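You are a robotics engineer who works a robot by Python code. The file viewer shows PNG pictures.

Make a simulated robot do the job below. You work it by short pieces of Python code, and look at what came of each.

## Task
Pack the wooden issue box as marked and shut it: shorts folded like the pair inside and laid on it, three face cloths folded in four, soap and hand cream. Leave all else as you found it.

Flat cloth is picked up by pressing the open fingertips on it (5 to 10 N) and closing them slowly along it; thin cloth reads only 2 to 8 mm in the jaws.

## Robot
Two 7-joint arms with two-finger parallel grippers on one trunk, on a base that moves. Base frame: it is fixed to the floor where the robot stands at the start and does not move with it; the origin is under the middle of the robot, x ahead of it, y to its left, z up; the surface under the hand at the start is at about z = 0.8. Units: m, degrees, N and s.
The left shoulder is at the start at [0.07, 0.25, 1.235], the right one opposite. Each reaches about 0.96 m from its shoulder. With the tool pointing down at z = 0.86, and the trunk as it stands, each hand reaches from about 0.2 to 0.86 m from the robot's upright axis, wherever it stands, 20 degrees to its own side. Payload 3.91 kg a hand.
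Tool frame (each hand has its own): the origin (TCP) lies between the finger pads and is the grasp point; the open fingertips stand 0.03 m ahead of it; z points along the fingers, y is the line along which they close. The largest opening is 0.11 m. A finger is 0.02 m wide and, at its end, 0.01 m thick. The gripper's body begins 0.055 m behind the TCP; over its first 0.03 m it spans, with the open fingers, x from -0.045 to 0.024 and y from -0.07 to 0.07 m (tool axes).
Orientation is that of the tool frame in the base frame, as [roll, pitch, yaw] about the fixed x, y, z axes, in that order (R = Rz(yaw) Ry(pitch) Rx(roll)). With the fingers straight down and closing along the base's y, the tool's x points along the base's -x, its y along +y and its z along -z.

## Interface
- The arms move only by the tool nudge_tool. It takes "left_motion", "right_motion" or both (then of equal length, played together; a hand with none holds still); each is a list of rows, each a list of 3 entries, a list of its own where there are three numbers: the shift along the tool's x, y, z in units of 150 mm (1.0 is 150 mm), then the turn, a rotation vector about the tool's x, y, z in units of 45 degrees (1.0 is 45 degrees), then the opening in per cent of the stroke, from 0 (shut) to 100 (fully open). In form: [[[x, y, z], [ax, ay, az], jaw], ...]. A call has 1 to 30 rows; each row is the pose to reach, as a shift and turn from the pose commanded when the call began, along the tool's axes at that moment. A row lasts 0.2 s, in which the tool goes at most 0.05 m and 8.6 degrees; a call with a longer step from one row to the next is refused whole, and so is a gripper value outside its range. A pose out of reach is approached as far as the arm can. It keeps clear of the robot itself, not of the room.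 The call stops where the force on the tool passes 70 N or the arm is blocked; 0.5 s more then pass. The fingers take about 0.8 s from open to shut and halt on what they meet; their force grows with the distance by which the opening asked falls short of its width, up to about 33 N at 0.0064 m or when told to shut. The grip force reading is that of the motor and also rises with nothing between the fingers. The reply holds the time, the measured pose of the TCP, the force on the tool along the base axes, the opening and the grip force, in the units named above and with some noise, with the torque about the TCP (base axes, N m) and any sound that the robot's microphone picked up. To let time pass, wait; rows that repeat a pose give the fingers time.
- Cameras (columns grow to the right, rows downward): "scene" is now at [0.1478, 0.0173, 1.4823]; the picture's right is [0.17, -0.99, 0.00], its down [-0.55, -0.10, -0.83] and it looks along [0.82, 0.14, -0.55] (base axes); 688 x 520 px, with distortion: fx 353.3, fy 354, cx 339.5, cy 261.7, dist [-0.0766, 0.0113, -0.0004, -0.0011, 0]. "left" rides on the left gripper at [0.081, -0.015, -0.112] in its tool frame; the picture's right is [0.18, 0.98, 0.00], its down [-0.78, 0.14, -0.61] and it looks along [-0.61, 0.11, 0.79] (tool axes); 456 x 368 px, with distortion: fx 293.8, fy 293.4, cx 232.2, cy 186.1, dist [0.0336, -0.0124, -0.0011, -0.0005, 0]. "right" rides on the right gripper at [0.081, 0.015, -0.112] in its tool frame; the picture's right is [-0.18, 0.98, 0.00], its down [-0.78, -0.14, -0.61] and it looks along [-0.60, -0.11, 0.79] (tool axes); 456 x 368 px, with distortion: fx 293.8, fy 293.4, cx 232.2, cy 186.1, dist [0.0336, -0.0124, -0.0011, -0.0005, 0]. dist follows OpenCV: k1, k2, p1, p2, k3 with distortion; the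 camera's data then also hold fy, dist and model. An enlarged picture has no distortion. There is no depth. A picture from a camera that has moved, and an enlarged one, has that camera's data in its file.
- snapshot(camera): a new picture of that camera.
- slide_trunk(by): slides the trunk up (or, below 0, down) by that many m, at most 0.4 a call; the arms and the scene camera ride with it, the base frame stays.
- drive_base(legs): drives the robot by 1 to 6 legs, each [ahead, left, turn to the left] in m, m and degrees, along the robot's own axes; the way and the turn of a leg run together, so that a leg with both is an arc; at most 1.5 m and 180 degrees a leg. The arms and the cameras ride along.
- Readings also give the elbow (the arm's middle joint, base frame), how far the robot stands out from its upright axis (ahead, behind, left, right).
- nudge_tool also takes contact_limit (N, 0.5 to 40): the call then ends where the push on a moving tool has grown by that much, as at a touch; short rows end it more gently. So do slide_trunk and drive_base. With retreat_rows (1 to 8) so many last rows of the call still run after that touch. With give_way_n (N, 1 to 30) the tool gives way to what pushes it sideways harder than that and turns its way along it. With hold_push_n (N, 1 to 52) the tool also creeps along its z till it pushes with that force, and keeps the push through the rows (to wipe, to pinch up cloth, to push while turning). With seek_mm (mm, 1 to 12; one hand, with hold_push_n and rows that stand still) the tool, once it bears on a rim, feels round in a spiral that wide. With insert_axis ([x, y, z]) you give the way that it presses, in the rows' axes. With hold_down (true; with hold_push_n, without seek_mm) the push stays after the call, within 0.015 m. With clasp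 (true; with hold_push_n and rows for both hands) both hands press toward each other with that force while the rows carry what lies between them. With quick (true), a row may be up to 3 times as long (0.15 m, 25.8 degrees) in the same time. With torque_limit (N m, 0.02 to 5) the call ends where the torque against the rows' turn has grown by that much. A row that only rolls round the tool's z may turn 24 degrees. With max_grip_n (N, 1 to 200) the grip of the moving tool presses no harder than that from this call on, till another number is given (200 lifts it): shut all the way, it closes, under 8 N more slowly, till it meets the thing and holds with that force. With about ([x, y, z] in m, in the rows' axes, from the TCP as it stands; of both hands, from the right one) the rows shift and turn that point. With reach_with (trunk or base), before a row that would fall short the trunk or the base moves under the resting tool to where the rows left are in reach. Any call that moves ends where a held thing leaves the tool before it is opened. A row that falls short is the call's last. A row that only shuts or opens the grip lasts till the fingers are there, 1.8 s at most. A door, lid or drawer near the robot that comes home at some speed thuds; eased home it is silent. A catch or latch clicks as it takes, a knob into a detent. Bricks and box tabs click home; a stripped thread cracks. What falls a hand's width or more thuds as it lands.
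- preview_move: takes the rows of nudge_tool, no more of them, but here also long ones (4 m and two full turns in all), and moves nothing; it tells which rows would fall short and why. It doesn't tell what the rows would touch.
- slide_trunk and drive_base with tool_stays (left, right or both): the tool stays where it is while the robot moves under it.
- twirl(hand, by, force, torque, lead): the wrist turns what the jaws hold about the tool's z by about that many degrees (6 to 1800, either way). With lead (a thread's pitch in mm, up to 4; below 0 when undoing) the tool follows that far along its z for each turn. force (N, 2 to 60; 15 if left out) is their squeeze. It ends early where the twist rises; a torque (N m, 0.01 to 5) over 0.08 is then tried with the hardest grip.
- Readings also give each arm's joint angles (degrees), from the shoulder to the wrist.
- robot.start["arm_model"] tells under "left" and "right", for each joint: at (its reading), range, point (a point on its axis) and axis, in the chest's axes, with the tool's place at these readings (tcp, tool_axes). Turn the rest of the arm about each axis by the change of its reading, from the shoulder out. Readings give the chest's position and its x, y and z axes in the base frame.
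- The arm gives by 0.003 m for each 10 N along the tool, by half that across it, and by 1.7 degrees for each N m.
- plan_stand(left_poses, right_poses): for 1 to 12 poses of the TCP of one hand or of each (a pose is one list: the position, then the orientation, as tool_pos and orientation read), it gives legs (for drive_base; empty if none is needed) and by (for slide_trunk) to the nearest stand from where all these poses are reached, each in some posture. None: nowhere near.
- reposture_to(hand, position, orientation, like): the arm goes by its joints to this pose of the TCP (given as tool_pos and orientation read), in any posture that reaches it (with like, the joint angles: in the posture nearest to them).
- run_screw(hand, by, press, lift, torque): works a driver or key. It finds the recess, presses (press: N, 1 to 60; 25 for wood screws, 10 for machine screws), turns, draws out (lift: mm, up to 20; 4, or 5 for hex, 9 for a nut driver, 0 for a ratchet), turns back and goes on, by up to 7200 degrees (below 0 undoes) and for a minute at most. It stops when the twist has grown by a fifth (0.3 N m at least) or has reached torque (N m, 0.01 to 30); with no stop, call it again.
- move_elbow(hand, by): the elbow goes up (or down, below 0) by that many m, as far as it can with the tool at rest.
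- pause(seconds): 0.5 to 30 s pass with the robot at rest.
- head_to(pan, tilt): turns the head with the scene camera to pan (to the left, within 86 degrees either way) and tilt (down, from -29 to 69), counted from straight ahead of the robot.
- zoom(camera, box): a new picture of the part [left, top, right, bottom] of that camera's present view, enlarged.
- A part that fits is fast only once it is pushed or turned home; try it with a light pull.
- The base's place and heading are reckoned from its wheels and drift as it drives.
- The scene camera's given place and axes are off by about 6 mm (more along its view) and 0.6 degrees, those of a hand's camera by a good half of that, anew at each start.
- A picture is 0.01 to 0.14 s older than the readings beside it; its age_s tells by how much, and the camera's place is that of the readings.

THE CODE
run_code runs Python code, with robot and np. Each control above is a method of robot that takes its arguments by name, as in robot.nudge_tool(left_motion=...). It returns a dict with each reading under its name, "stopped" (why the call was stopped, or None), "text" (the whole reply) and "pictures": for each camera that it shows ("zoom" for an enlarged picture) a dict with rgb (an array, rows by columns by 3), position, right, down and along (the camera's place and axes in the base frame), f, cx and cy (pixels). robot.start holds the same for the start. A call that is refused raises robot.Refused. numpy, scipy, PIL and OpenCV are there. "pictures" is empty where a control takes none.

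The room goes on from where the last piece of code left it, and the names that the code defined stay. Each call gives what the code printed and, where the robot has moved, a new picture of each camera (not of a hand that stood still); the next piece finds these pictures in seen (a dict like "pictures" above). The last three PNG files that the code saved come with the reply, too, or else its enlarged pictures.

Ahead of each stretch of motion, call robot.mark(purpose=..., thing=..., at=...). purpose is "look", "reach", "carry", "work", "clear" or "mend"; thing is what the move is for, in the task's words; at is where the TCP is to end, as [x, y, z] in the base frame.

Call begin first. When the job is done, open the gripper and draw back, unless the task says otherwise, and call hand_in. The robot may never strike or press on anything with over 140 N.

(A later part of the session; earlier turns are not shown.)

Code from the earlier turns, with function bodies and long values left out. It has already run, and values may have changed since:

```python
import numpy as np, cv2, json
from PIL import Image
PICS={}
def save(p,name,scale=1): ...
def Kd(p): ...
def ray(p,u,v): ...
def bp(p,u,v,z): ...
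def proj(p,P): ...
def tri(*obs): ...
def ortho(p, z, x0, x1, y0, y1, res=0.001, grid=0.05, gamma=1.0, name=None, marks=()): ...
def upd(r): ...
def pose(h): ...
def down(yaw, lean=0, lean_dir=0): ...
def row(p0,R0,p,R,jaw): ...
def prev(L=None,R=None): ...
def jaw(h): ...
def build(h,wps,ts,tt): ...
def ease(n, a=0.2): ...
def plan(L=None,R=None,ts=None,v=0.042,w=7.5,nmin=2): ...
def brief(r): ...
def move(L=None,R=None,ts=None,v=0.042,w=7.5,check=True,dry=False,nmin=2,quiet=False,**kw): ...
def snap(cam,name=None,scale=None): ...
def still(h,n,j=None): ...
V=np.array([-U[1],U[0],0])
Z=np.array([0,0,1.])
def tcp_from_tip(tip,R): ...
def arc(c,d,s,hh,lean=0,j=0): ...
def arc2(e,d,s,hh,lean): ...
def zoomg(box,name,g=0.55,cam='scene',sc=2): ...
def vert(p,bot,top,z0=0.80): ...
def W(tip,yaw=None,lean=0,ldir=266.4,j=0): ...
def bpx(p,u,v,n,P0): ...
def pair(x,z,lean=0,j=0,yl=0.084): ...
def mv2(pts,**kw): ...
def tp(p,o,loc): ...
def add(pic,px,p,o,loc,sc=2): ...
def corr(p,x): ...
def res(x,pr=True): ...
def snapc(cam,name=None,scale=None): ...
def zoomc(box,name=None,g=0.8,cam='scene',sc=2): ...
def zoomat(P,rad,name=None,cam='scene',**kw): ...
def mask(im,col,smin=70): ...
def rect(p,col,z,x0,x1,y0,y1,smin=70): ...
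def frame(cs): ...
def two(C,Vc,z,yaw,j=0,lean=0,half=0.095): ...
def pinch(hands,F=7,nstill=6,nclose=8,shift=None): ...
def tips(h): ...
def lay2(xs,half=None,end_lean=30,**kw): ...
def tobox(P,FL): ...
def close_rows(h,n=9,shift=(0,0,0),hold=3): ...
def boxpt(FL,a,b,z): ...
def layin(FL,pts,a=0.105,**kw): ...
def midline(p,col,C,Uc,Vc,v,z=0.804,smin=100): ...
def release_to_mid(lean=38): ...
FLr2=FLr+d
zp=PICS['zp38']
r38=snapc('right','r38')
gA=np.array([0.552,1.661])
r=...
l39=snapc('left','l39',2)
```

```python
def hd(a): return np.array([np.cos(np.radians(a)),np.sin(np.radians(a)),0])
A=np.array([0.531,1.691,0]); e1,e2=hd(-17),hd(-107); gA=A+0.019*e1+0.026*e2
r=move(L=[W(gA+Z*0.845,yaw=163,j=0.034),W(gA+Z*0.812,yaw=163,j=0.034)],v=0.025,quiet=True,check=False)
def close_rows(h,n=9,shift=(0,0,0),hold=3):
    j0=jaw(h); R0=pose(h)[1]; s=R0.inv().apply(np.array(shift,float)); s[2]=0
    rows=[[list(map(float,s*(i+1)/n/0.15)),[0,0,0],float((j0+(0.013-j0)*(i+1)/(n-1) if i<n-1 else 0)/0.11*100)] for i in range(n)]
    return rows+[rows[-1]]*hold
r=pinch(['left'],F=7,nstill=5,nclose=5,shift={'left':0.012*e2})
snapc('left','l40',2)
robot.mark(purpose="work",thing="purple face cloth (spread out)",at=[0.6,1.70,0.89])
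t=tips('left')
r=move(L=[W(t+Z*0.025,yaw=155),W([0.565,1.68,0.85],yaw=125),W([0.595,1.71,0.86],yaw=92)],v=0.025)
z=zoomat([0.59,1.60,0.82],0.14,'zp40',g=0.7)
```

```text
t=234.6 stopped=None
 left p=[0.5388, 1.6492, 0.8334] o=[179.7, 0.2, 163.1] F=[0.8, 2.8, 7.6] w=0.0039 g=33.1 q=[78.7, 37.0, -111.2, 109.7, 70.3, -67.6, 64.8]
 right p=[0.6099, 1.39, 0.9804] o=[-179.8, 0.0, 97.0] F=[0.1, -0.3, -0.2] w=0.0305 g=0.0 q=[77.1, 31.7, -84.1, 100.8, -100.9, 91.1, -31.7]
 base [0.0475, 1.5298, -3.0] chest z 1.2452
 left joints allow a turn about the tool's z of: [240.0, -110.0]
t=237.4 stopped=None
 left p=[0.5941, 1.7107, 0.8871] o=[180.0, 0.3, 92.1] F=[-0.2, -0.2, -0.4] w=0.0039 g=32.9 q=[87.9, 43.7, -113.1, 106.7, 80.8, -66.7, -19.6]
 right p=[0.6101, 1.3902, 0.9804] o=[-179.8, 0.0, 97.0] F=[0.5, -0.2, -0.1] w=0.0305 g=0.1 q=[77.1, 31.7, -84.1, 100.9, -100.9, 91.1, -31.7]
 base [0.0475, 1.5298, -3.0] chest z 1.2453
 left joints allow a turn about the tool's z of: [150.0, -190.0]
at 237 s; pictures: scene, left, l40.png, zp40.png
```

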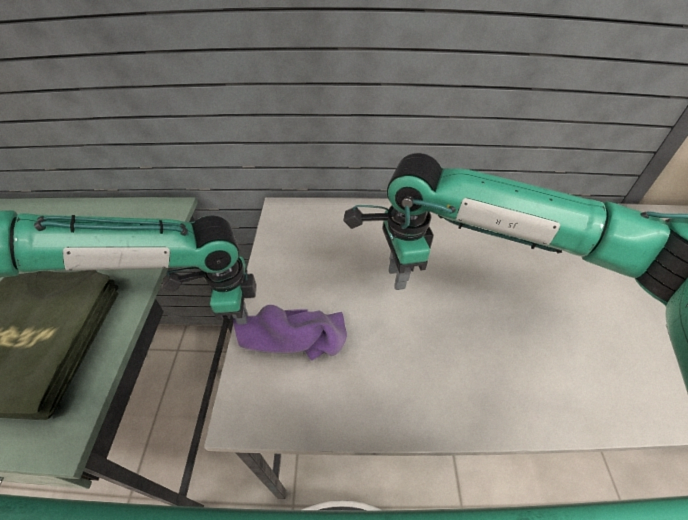

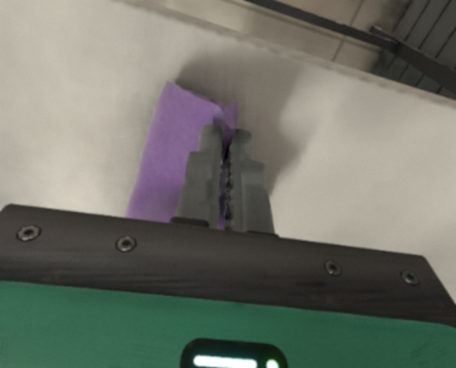

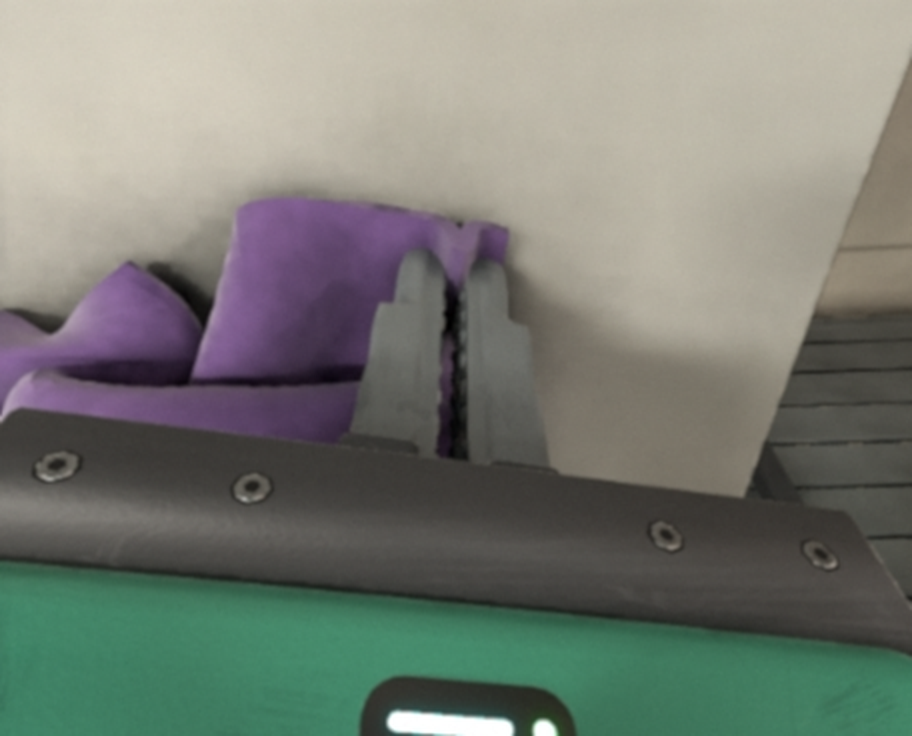

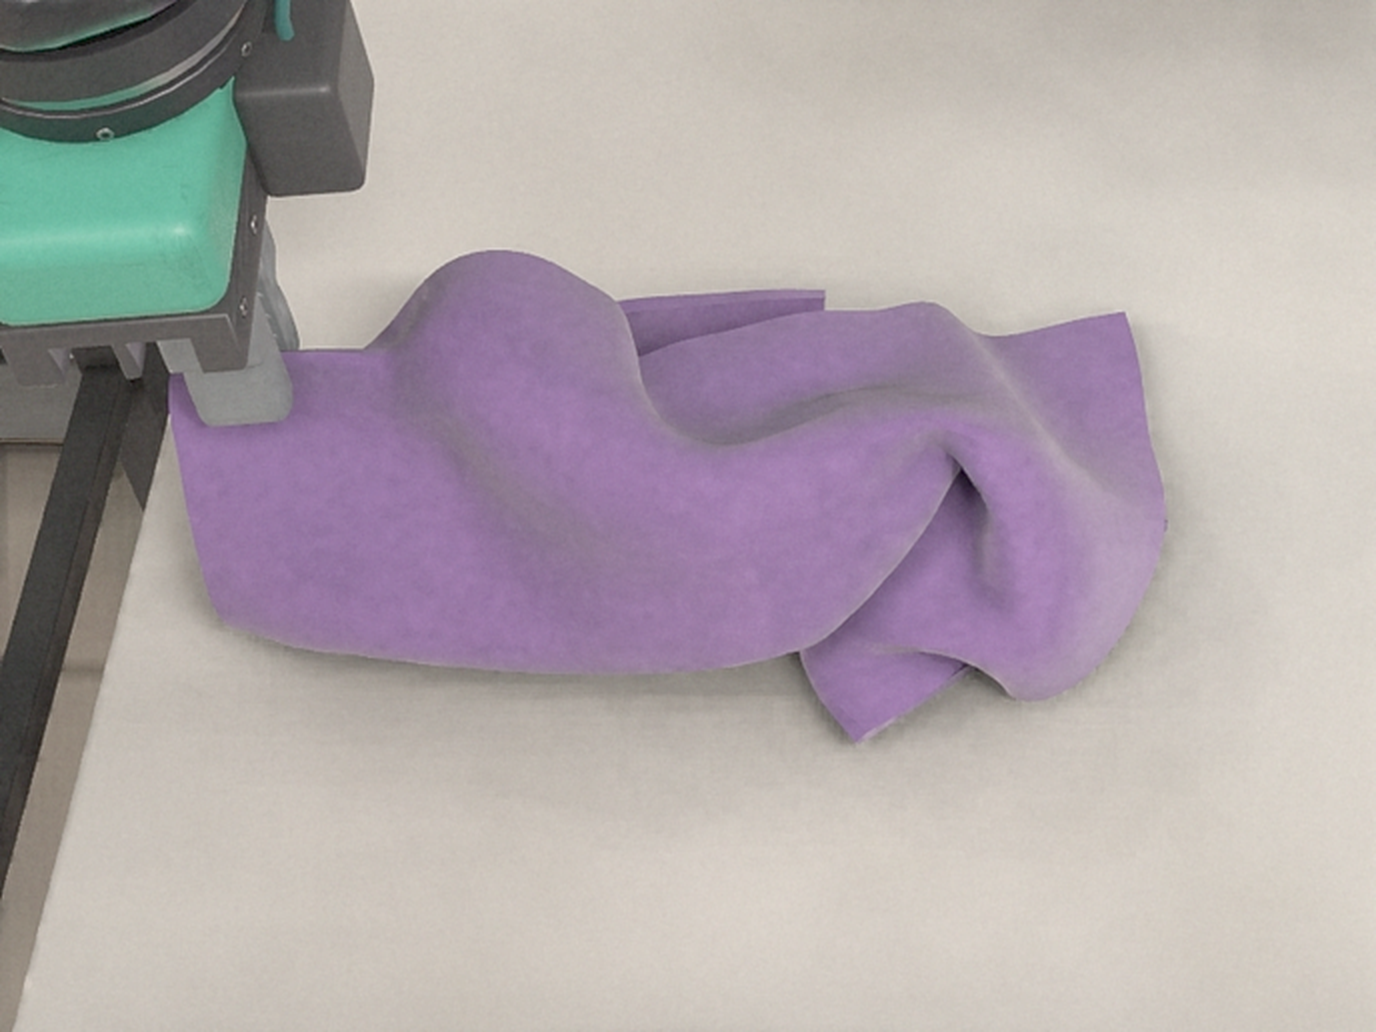

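```python
robot.mark(purpose="reach",thing="purple face cloth (second corner)",at=[0.612,1.512,0.835])
gB=np.array([0.612,1.508,0])
r=move(R=[W([0.612,1.47,0.90],yaw=98,j=0.032),W(gB+Z*0.86,yaw=99,j=0.032)])
r41=snapc('right','r41',2)
ortho(r41,0.805,0.53,0.69,1.44,1.60,res=0.00025,grid=0.02,gamma=0.7,name='o41',marks=[gB])
```

```text
t=239.6 stopped=None
 left p=[0.5941, 1.7105, 0.887] o=[-180.0, 0.3, 92.2] F=[0.0, 0.3, -0.5] w=0.0039 g=32.9 q=[87.9, 43.6, -113.0, 106.7, 80.8, -66.8, -19.4]
 right p=[0.6117, 1.5075, 0.89] o=[179.7, 0.1, 99.1] F=[0.7, -0.1, -0.1] w=0.0305 g=0.1 q=[71.2, 15.6, -89.4, 88.8, -108.7, 85.1, -28.3]
 base [0.0475, 1.5298, -3.0] chest z 1.2453
 right joints allow a turn about the tool's z of: [220.0, -140.0]
at 240 s; pictures: scene, right, r41.png, o41.png
```

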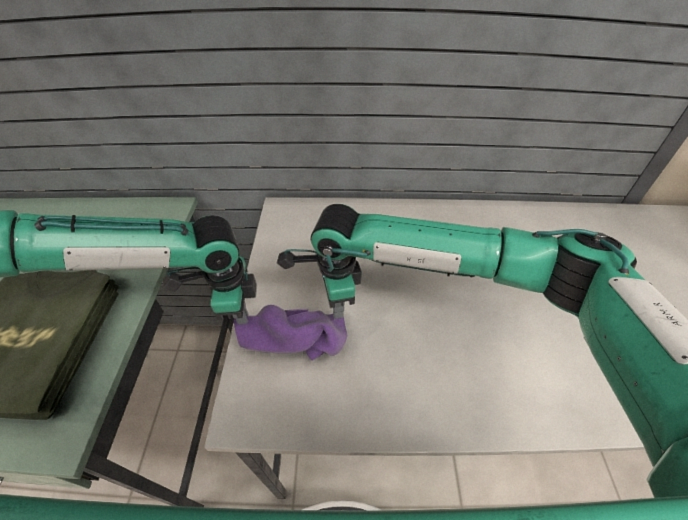

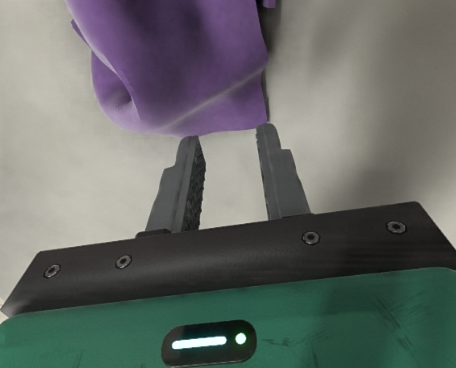

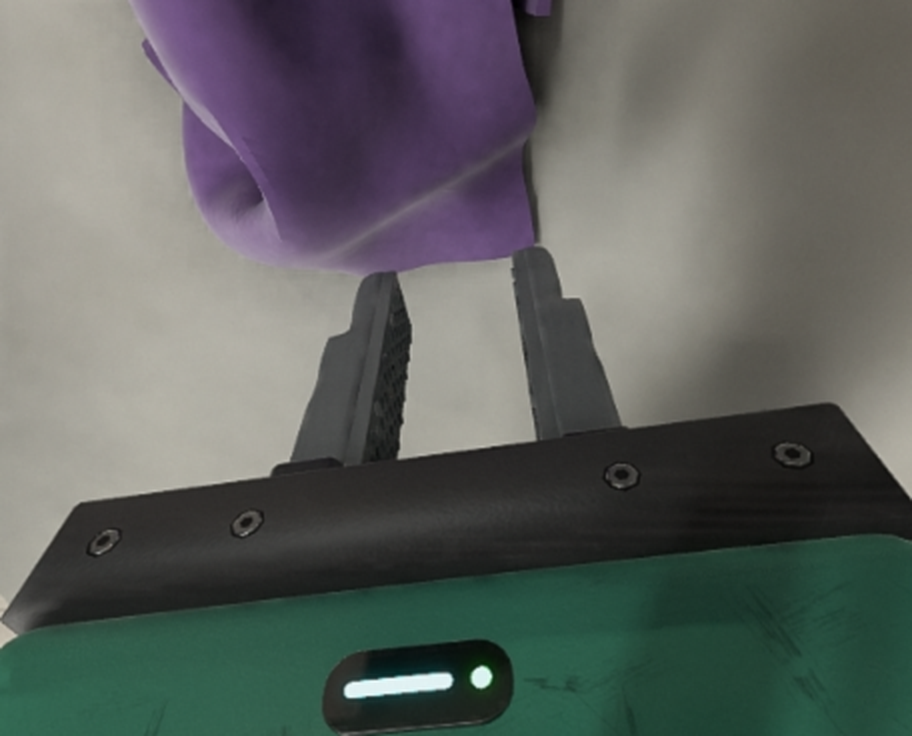

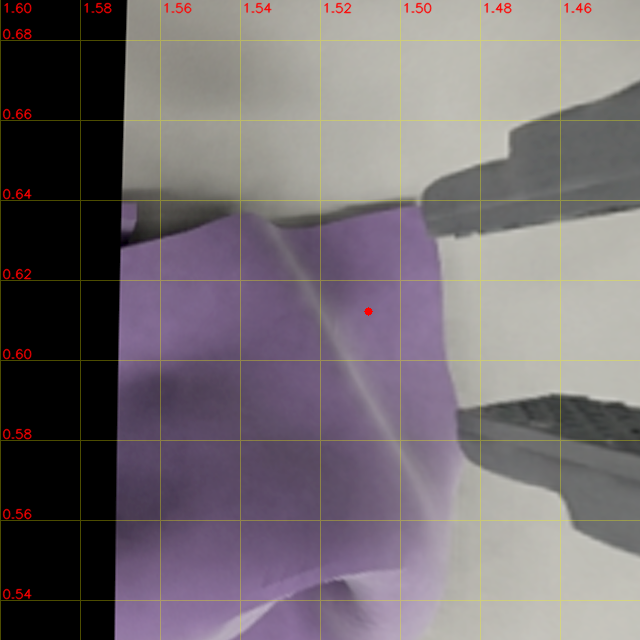

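```python
gB=np.array([0.613,1.506,0])
r=move(R=[W(gB+Z*0.812,yaw=99,j=0.031)],v=0.02,quiet=True,check=False)
r=pinch(['right'],F=7,nstill=5,nclose=5,shift={'right':0.010*hd(189)})
snapc('right','r42',2)
robot.mark(purpose="work",thing="purple face cloth (spread out)",at=[0.58,1.66,1.14])
t=tips('right')
Lw=[W([0.598,1.705,0.90],yaw=90),W([0.598,1.69,1.0],yaw=87),W([0.595,1.665,1.11],yaw=86.6)]
Rw=[W([0.602,1.49,0.87],yaw=95),W([0.588,1.463,1.0],yaw=88),W([0.581,1.432,1.11],yaw=86.6)]
r=move(L=Lw,R=Rw,v=0.03)
z=zoomat([0.57,1.55,0.98],0.2,'zp42',g=0.7)
```

```text
t=243.7 stopped=None
 left p=[0.5941, 1.7104, 0.887] o=[-180.0, 0.3, 92.2] F=[0.0, 0.2, -0.6] w=0.0039 g=32.8 q=[87.9, 43.6, -113.1, 106.6, 80.8, -66.8, -19.4]
 right p=[0.6049, 1.5055, 0.8369] o=[179.9, -0.1, 99.0] F=[1.4, -1.1, 6.7] w=0.0045 g=9.0 q=[67.3, 15.2, -91.8, 86.2, -111.7, 80.8, -29.1]
 base [0.0475, 1.5297, -3.0] chest z 1.2453
 right joints allow a turn about the tool's z of: [230.0, -140.0]
t=247.3 stopped=None
 left p=[0.5961, 1.6646, 1.1402] o=[-179.6, 0.0, 86.6] F=[0.0, 0.7, -0.9] w=0.0039 g=33.2 q=[109.6, 40.8, -101.4, 108.6, 104.7, -87.0, -24.3]
 right p=[0.5808, 1.4312, 1.1364] o=[-179.5, -0.2, 86.7] F=[0.1, 0.2, -0.6] w=0.0042 g=9.0 q=[92.1, 27.5, -80.0, 103.9, -85.2, 100.0, -12.9]
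 base [0.0475, 1.5298, -3.0] chest z 1.2449
 left joints allow a turn about the tool's z of: [150.0, -210.0] | right joints allow a turn about the tool's z of: [180.0, -150.0]
at 248 s; pictures: scene, right, left, r42.png, zp42.png
```

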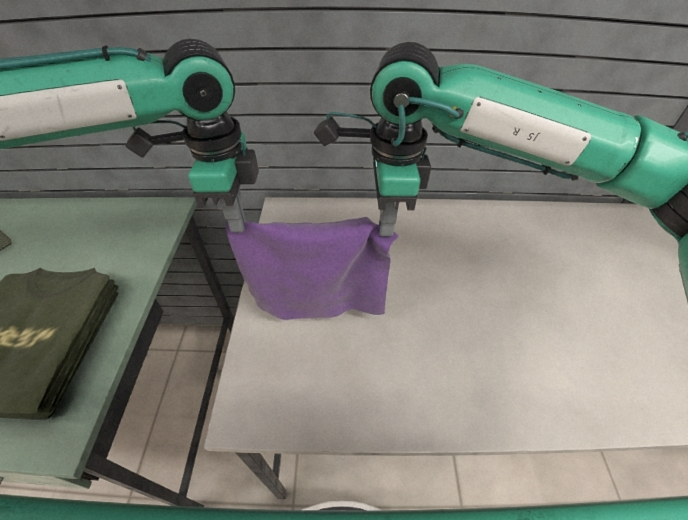

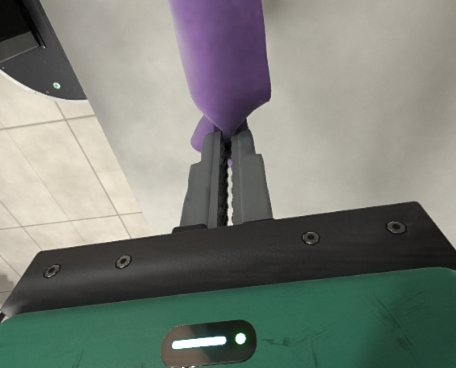

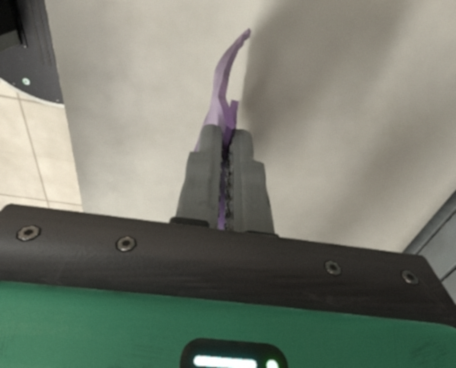

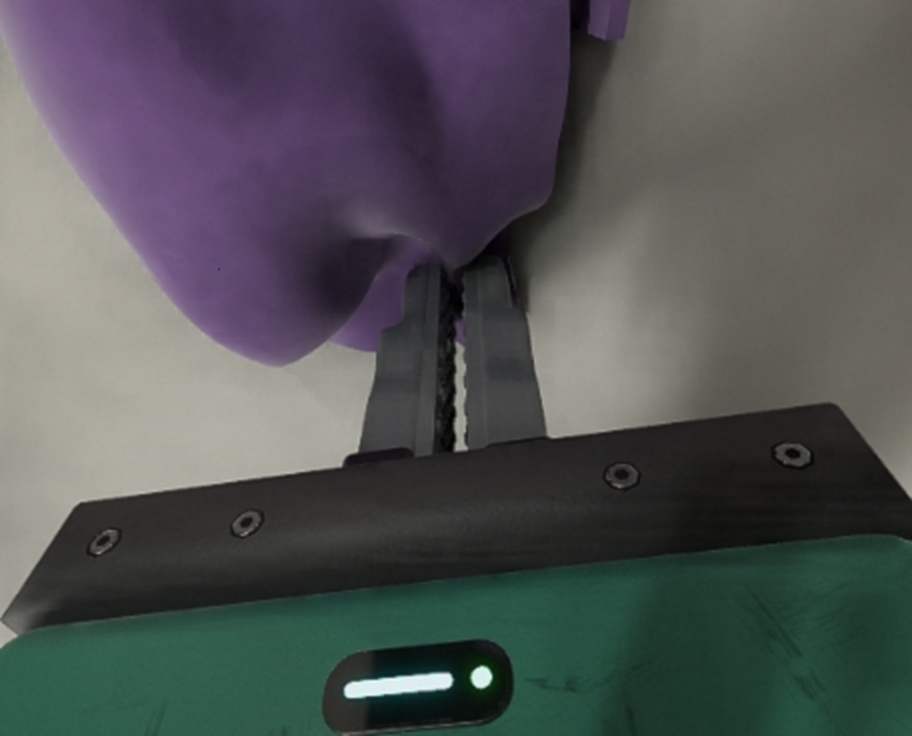

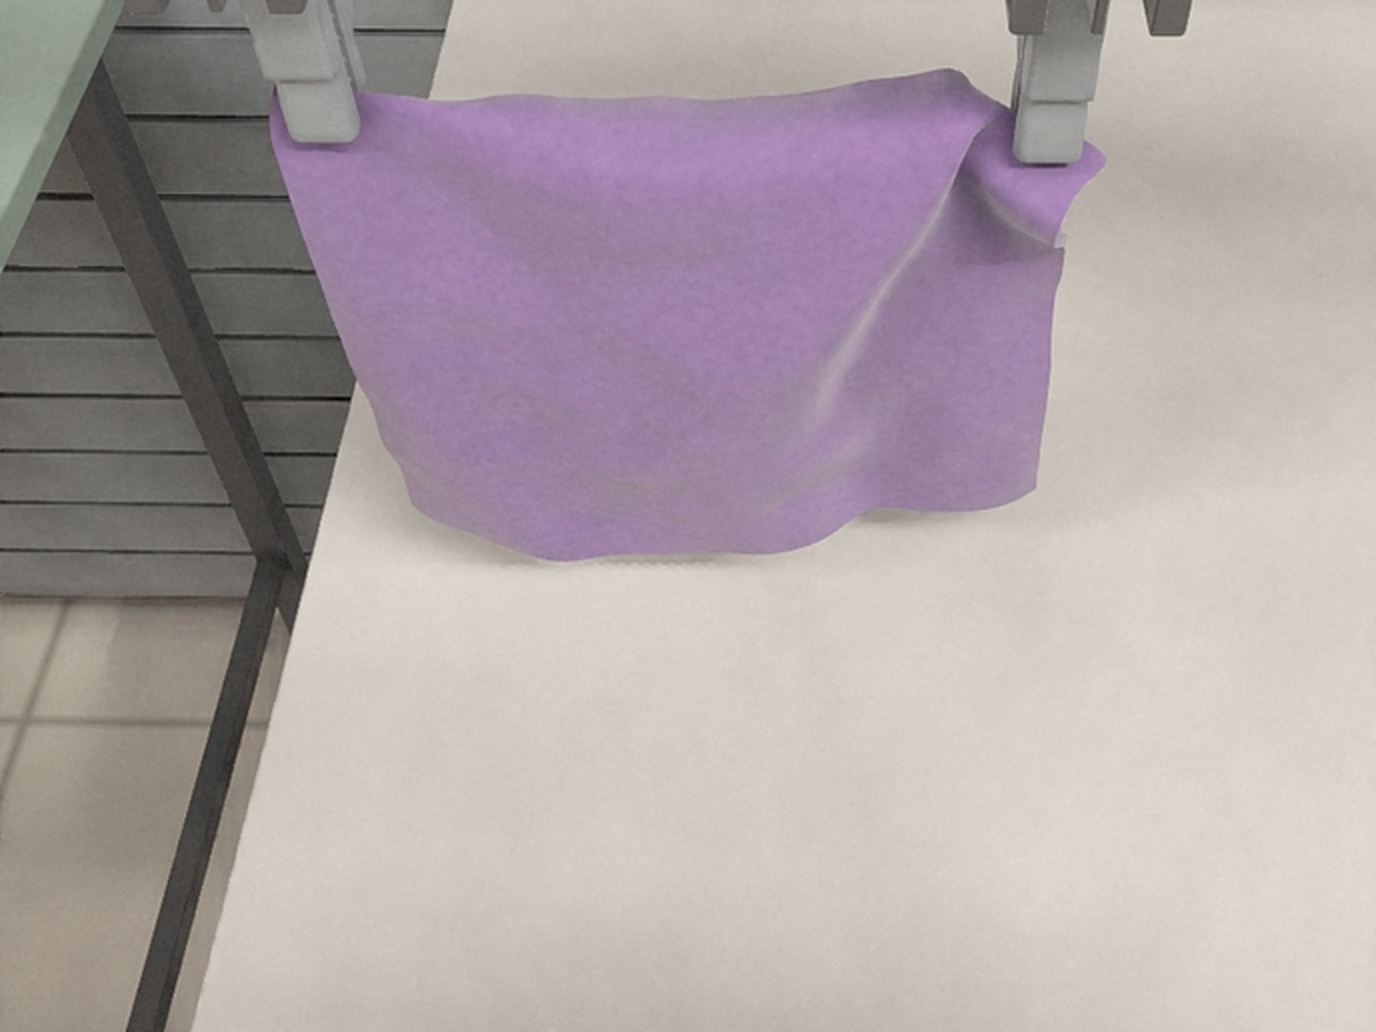

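```python
a,b=tips('left'),tips('right')
r=move(L=[W(a+V*0.004,86.6)],R=[W(b-V*0.013+Z*(a[2]-b[2]),86.6)],v=0.005,check=False)
z=zoomat([0.57,1.55,0.98],0.2,'zp43',g=0.7)
robot.mark(purpose="carry",thing="purple face cloth",at=[0.55,0.79,1.14])
r=upd(robot.drive_base(legs=[[-0.006,-0.852,0]])); brief(r)
z=zoomat([0.52,0.69,0.98],0.2,'zp44',g=0.7)
```

```text
t=251.5 stopped=None
 left p=[0.5955, 1.6677, 1.1402] o=[179.9, 0.2, 86.2] F=[0.1, -3.2, -0.3] w=0.0039 g=32.7 q=[109.6, 41.4, -101.3, 109.1, 104.2, -86.8, -24.8]
 right p=[0.5784, 1.4193, 1.1397] o=[179.5, 0.2, 86.3] F=[0.2, 3.4, -0.1] w=0.0042 g=7.8 q=[92.5, 29.2, -79.9, 105.4, -85.6, 100.3, -12.7]
 base [0.0475, 1.5298, -3.0] chest z 1.2447
 left joints allow a turn about the tool's z of: [150.0, -200.0] | right joints allow a turn about the tool's z of: [180.0, -150.0]
t=256.9 stopped=None
 left p=[0.5429, 0.8063, 1.1402] o=[179.9, 0.2, 86.8] F=[-0.3, -3.5, -0.7] w=0.0039 g=32.2 q=[109.6, 41.4, -101.3, 109.1, 104.2, -86.8, -24.8]
 right p=[0.5282, 0.5579, 1.1403] o=[179.6, 0.1, 86.8] F=[0.4, 3.5, -0.3] w=0.0042 g=7.9 q=[92.5, 29.2, -79.8, 105.4, -85.5, 100.3, -12.7]
 base [-0.0058, 0.6593, -2.6] chest z 1.2448
at 257 s; pictures: scene, right, left, zp43.png, zp44.png
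```

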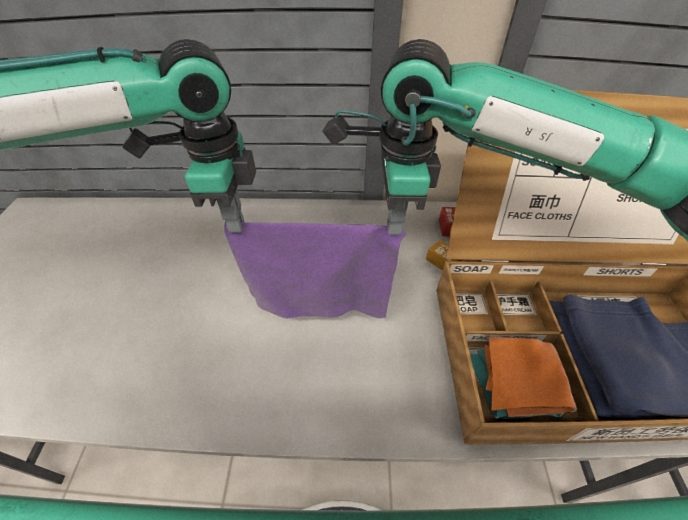

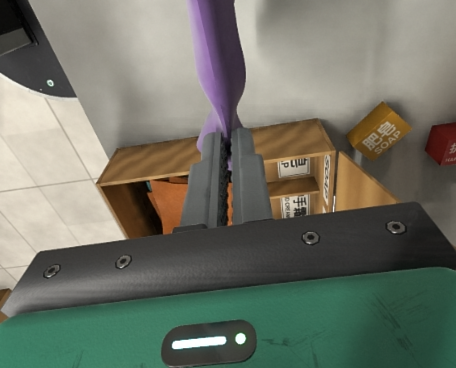

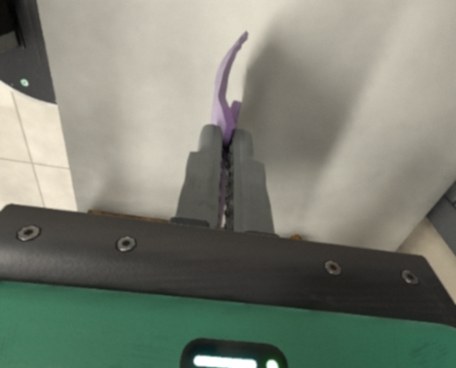

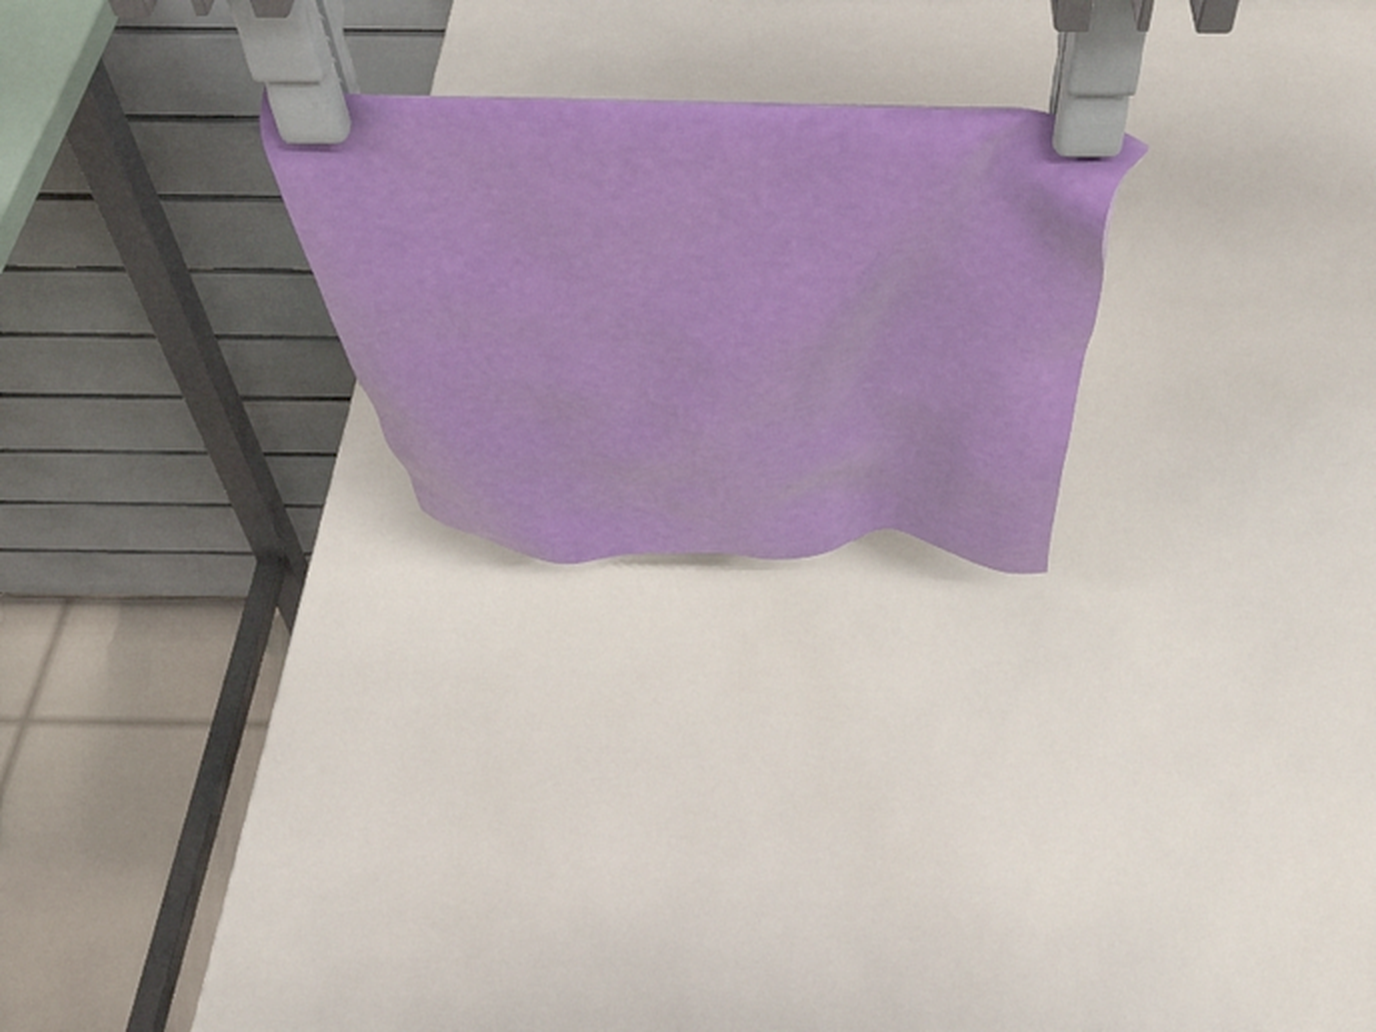

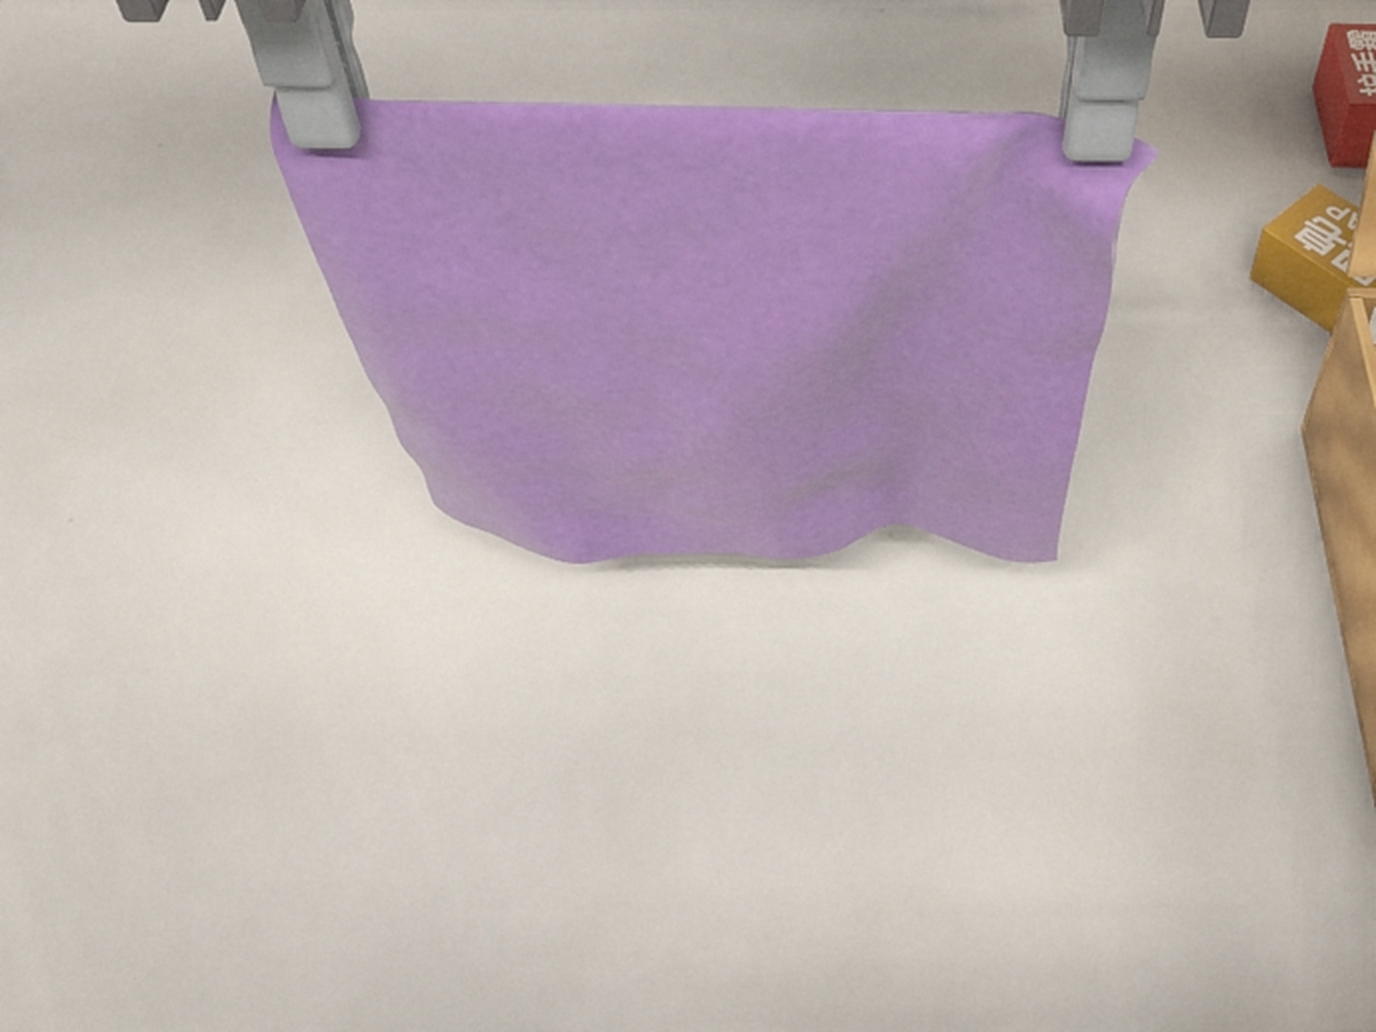

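```python
robot.mark(purpose="work",thing="purple face cloth (fold in half)",at=[0.55,0.80,0.845])
a,b=tips('left'),tips('right'); half=np.linalg.norm((a-b)[:2])/2-0.001
r=lay2([(0.075,1.08,0),(0.09,1.042,0),(0.035,1.0,3),(-0.035,0.955,6),(-0.085,0.915,4)],half=half,v=0.024)
z=zoomat([0.50,0.68,0.85],0.2,'zp45',g=0.7); s45=snapc('scene','s45'); l45=snapc('left','l45');r45=snapc('right','r45')
Image.fromarray(np.hstack([ortho(q,0.804,0.36,0.68,0.46,0.88,res=0.001,grid=0.05) for q in (l45,r45,s45)])).save('o45.png')
```

```text
t=261.2 stopped=None
 left p=[0.4567, 0.8106, 0.9441] o=[176.1, 0.2, 86.3] F=[-0.1, -1.7, -0.5] w=0.0039 g=32.7 q=[93.5, 44.1, -113.2, 125.2, 75.5, -70.9, -7.5]
 right p=[0.4409, 0.5651, 0.9449] o=[175.8, -0.1, 86.4] F=[0.3, 1.9, -0.7] w=0.0042 g=8.3 q=[76.1, 32.1, -93.0, 120.8, -109.9, 87.1, 0.6]
 base [-0.0058, 0.6593, -2.6] chest z 1.2446
 left joints allow a turn about the tool's z of: [170.0, -180.0] | right joints allow a turn about the tool's z of: [180.0, -180.0]
at 261 s; pictures: scene, right, left, zp45.png, o45.png
```

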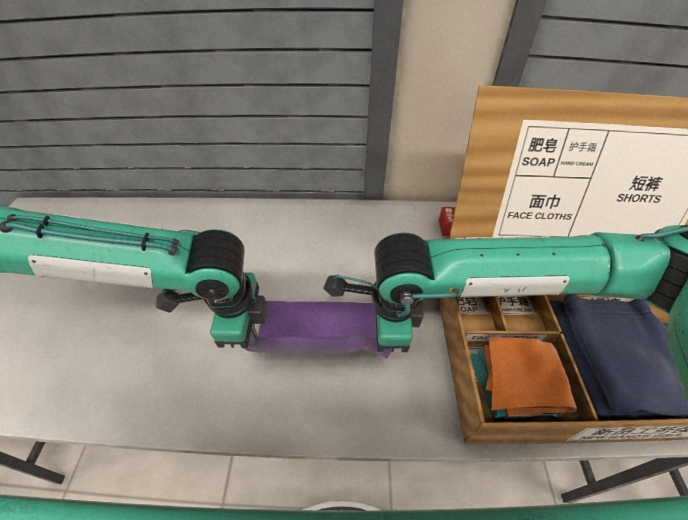

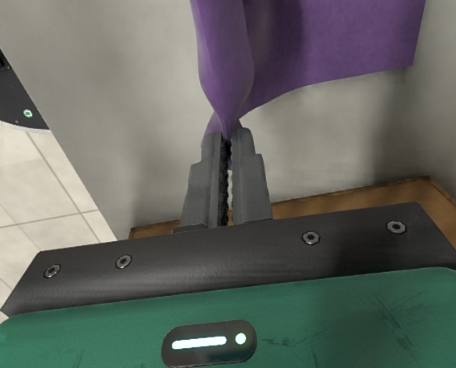

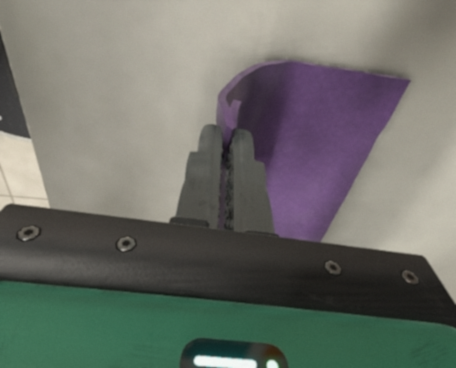

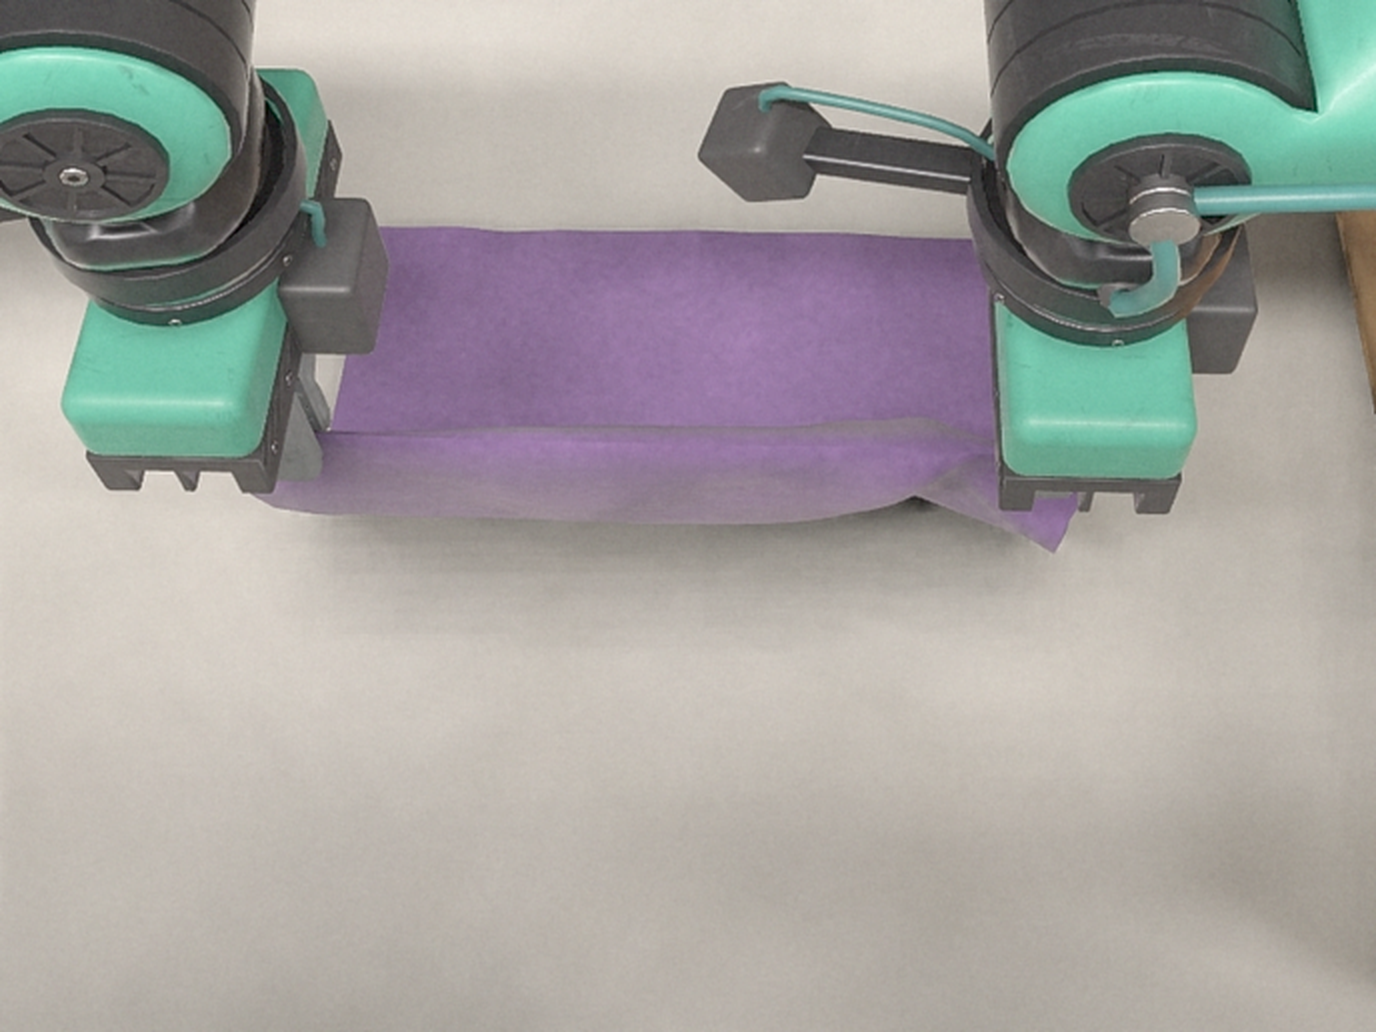

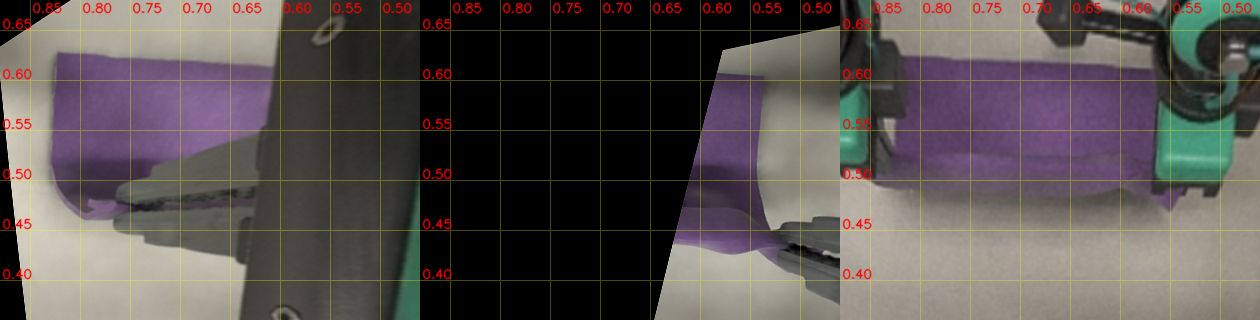

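```python
eL=np.array([0.586,0.803,0]); eR=np.array([0.566,0.557,0]); Ye=85.4; Ue=hd(-4.6)
pts=[(-0.07,0.888,0),(-0.02,0.856,-4),(0.008,0.834,0),(0.0,0.814,4)]
r=move(L=[W(eL+Ue*du+Z*z,Ye,l,175.4) for du,z,l in pts],R=[W(eR+Ue*du+Z*z,Ye,l,175.4) for du,z,l in pts],v=0.017)
z=zoomat([0.55,0.68,0.82],0.19,'zp46',g=0.7); snapc('left','l46',2);snapc('right','r46',2)
```

```text
t=264.4 stopped=None
 left p=[0.5841, 0.8033, 0.8465] o=[176.1, -0.1, 85.6] F=[0.3, -1.7, 3.0] w=0.0039 g=33.5 q=[84.7, 34.3, -114.2, 96.7, 77.5, -62.0, -24.6]
 right p=[0.5635, 0.5566, 0.8435] o=[176.3, 0.0, 85.6] F=[1.0, 1.5, 1.0] w=0.0042 g=7.9 q=[70.4, 26.5, -95.0, 93.6, -112.5, 76.6, -17.4]
 base [-0.0057, 0.6593, -2.6] chest z 1.2444
 left joints allow a turn about the tool's z of: [150.0, -200.0] | right joints allow a turn about the tool's z of: [220.0, -160.0]
at 264 s; pictures: scene, right, left, zp46.png, l46.png, r46.png
```

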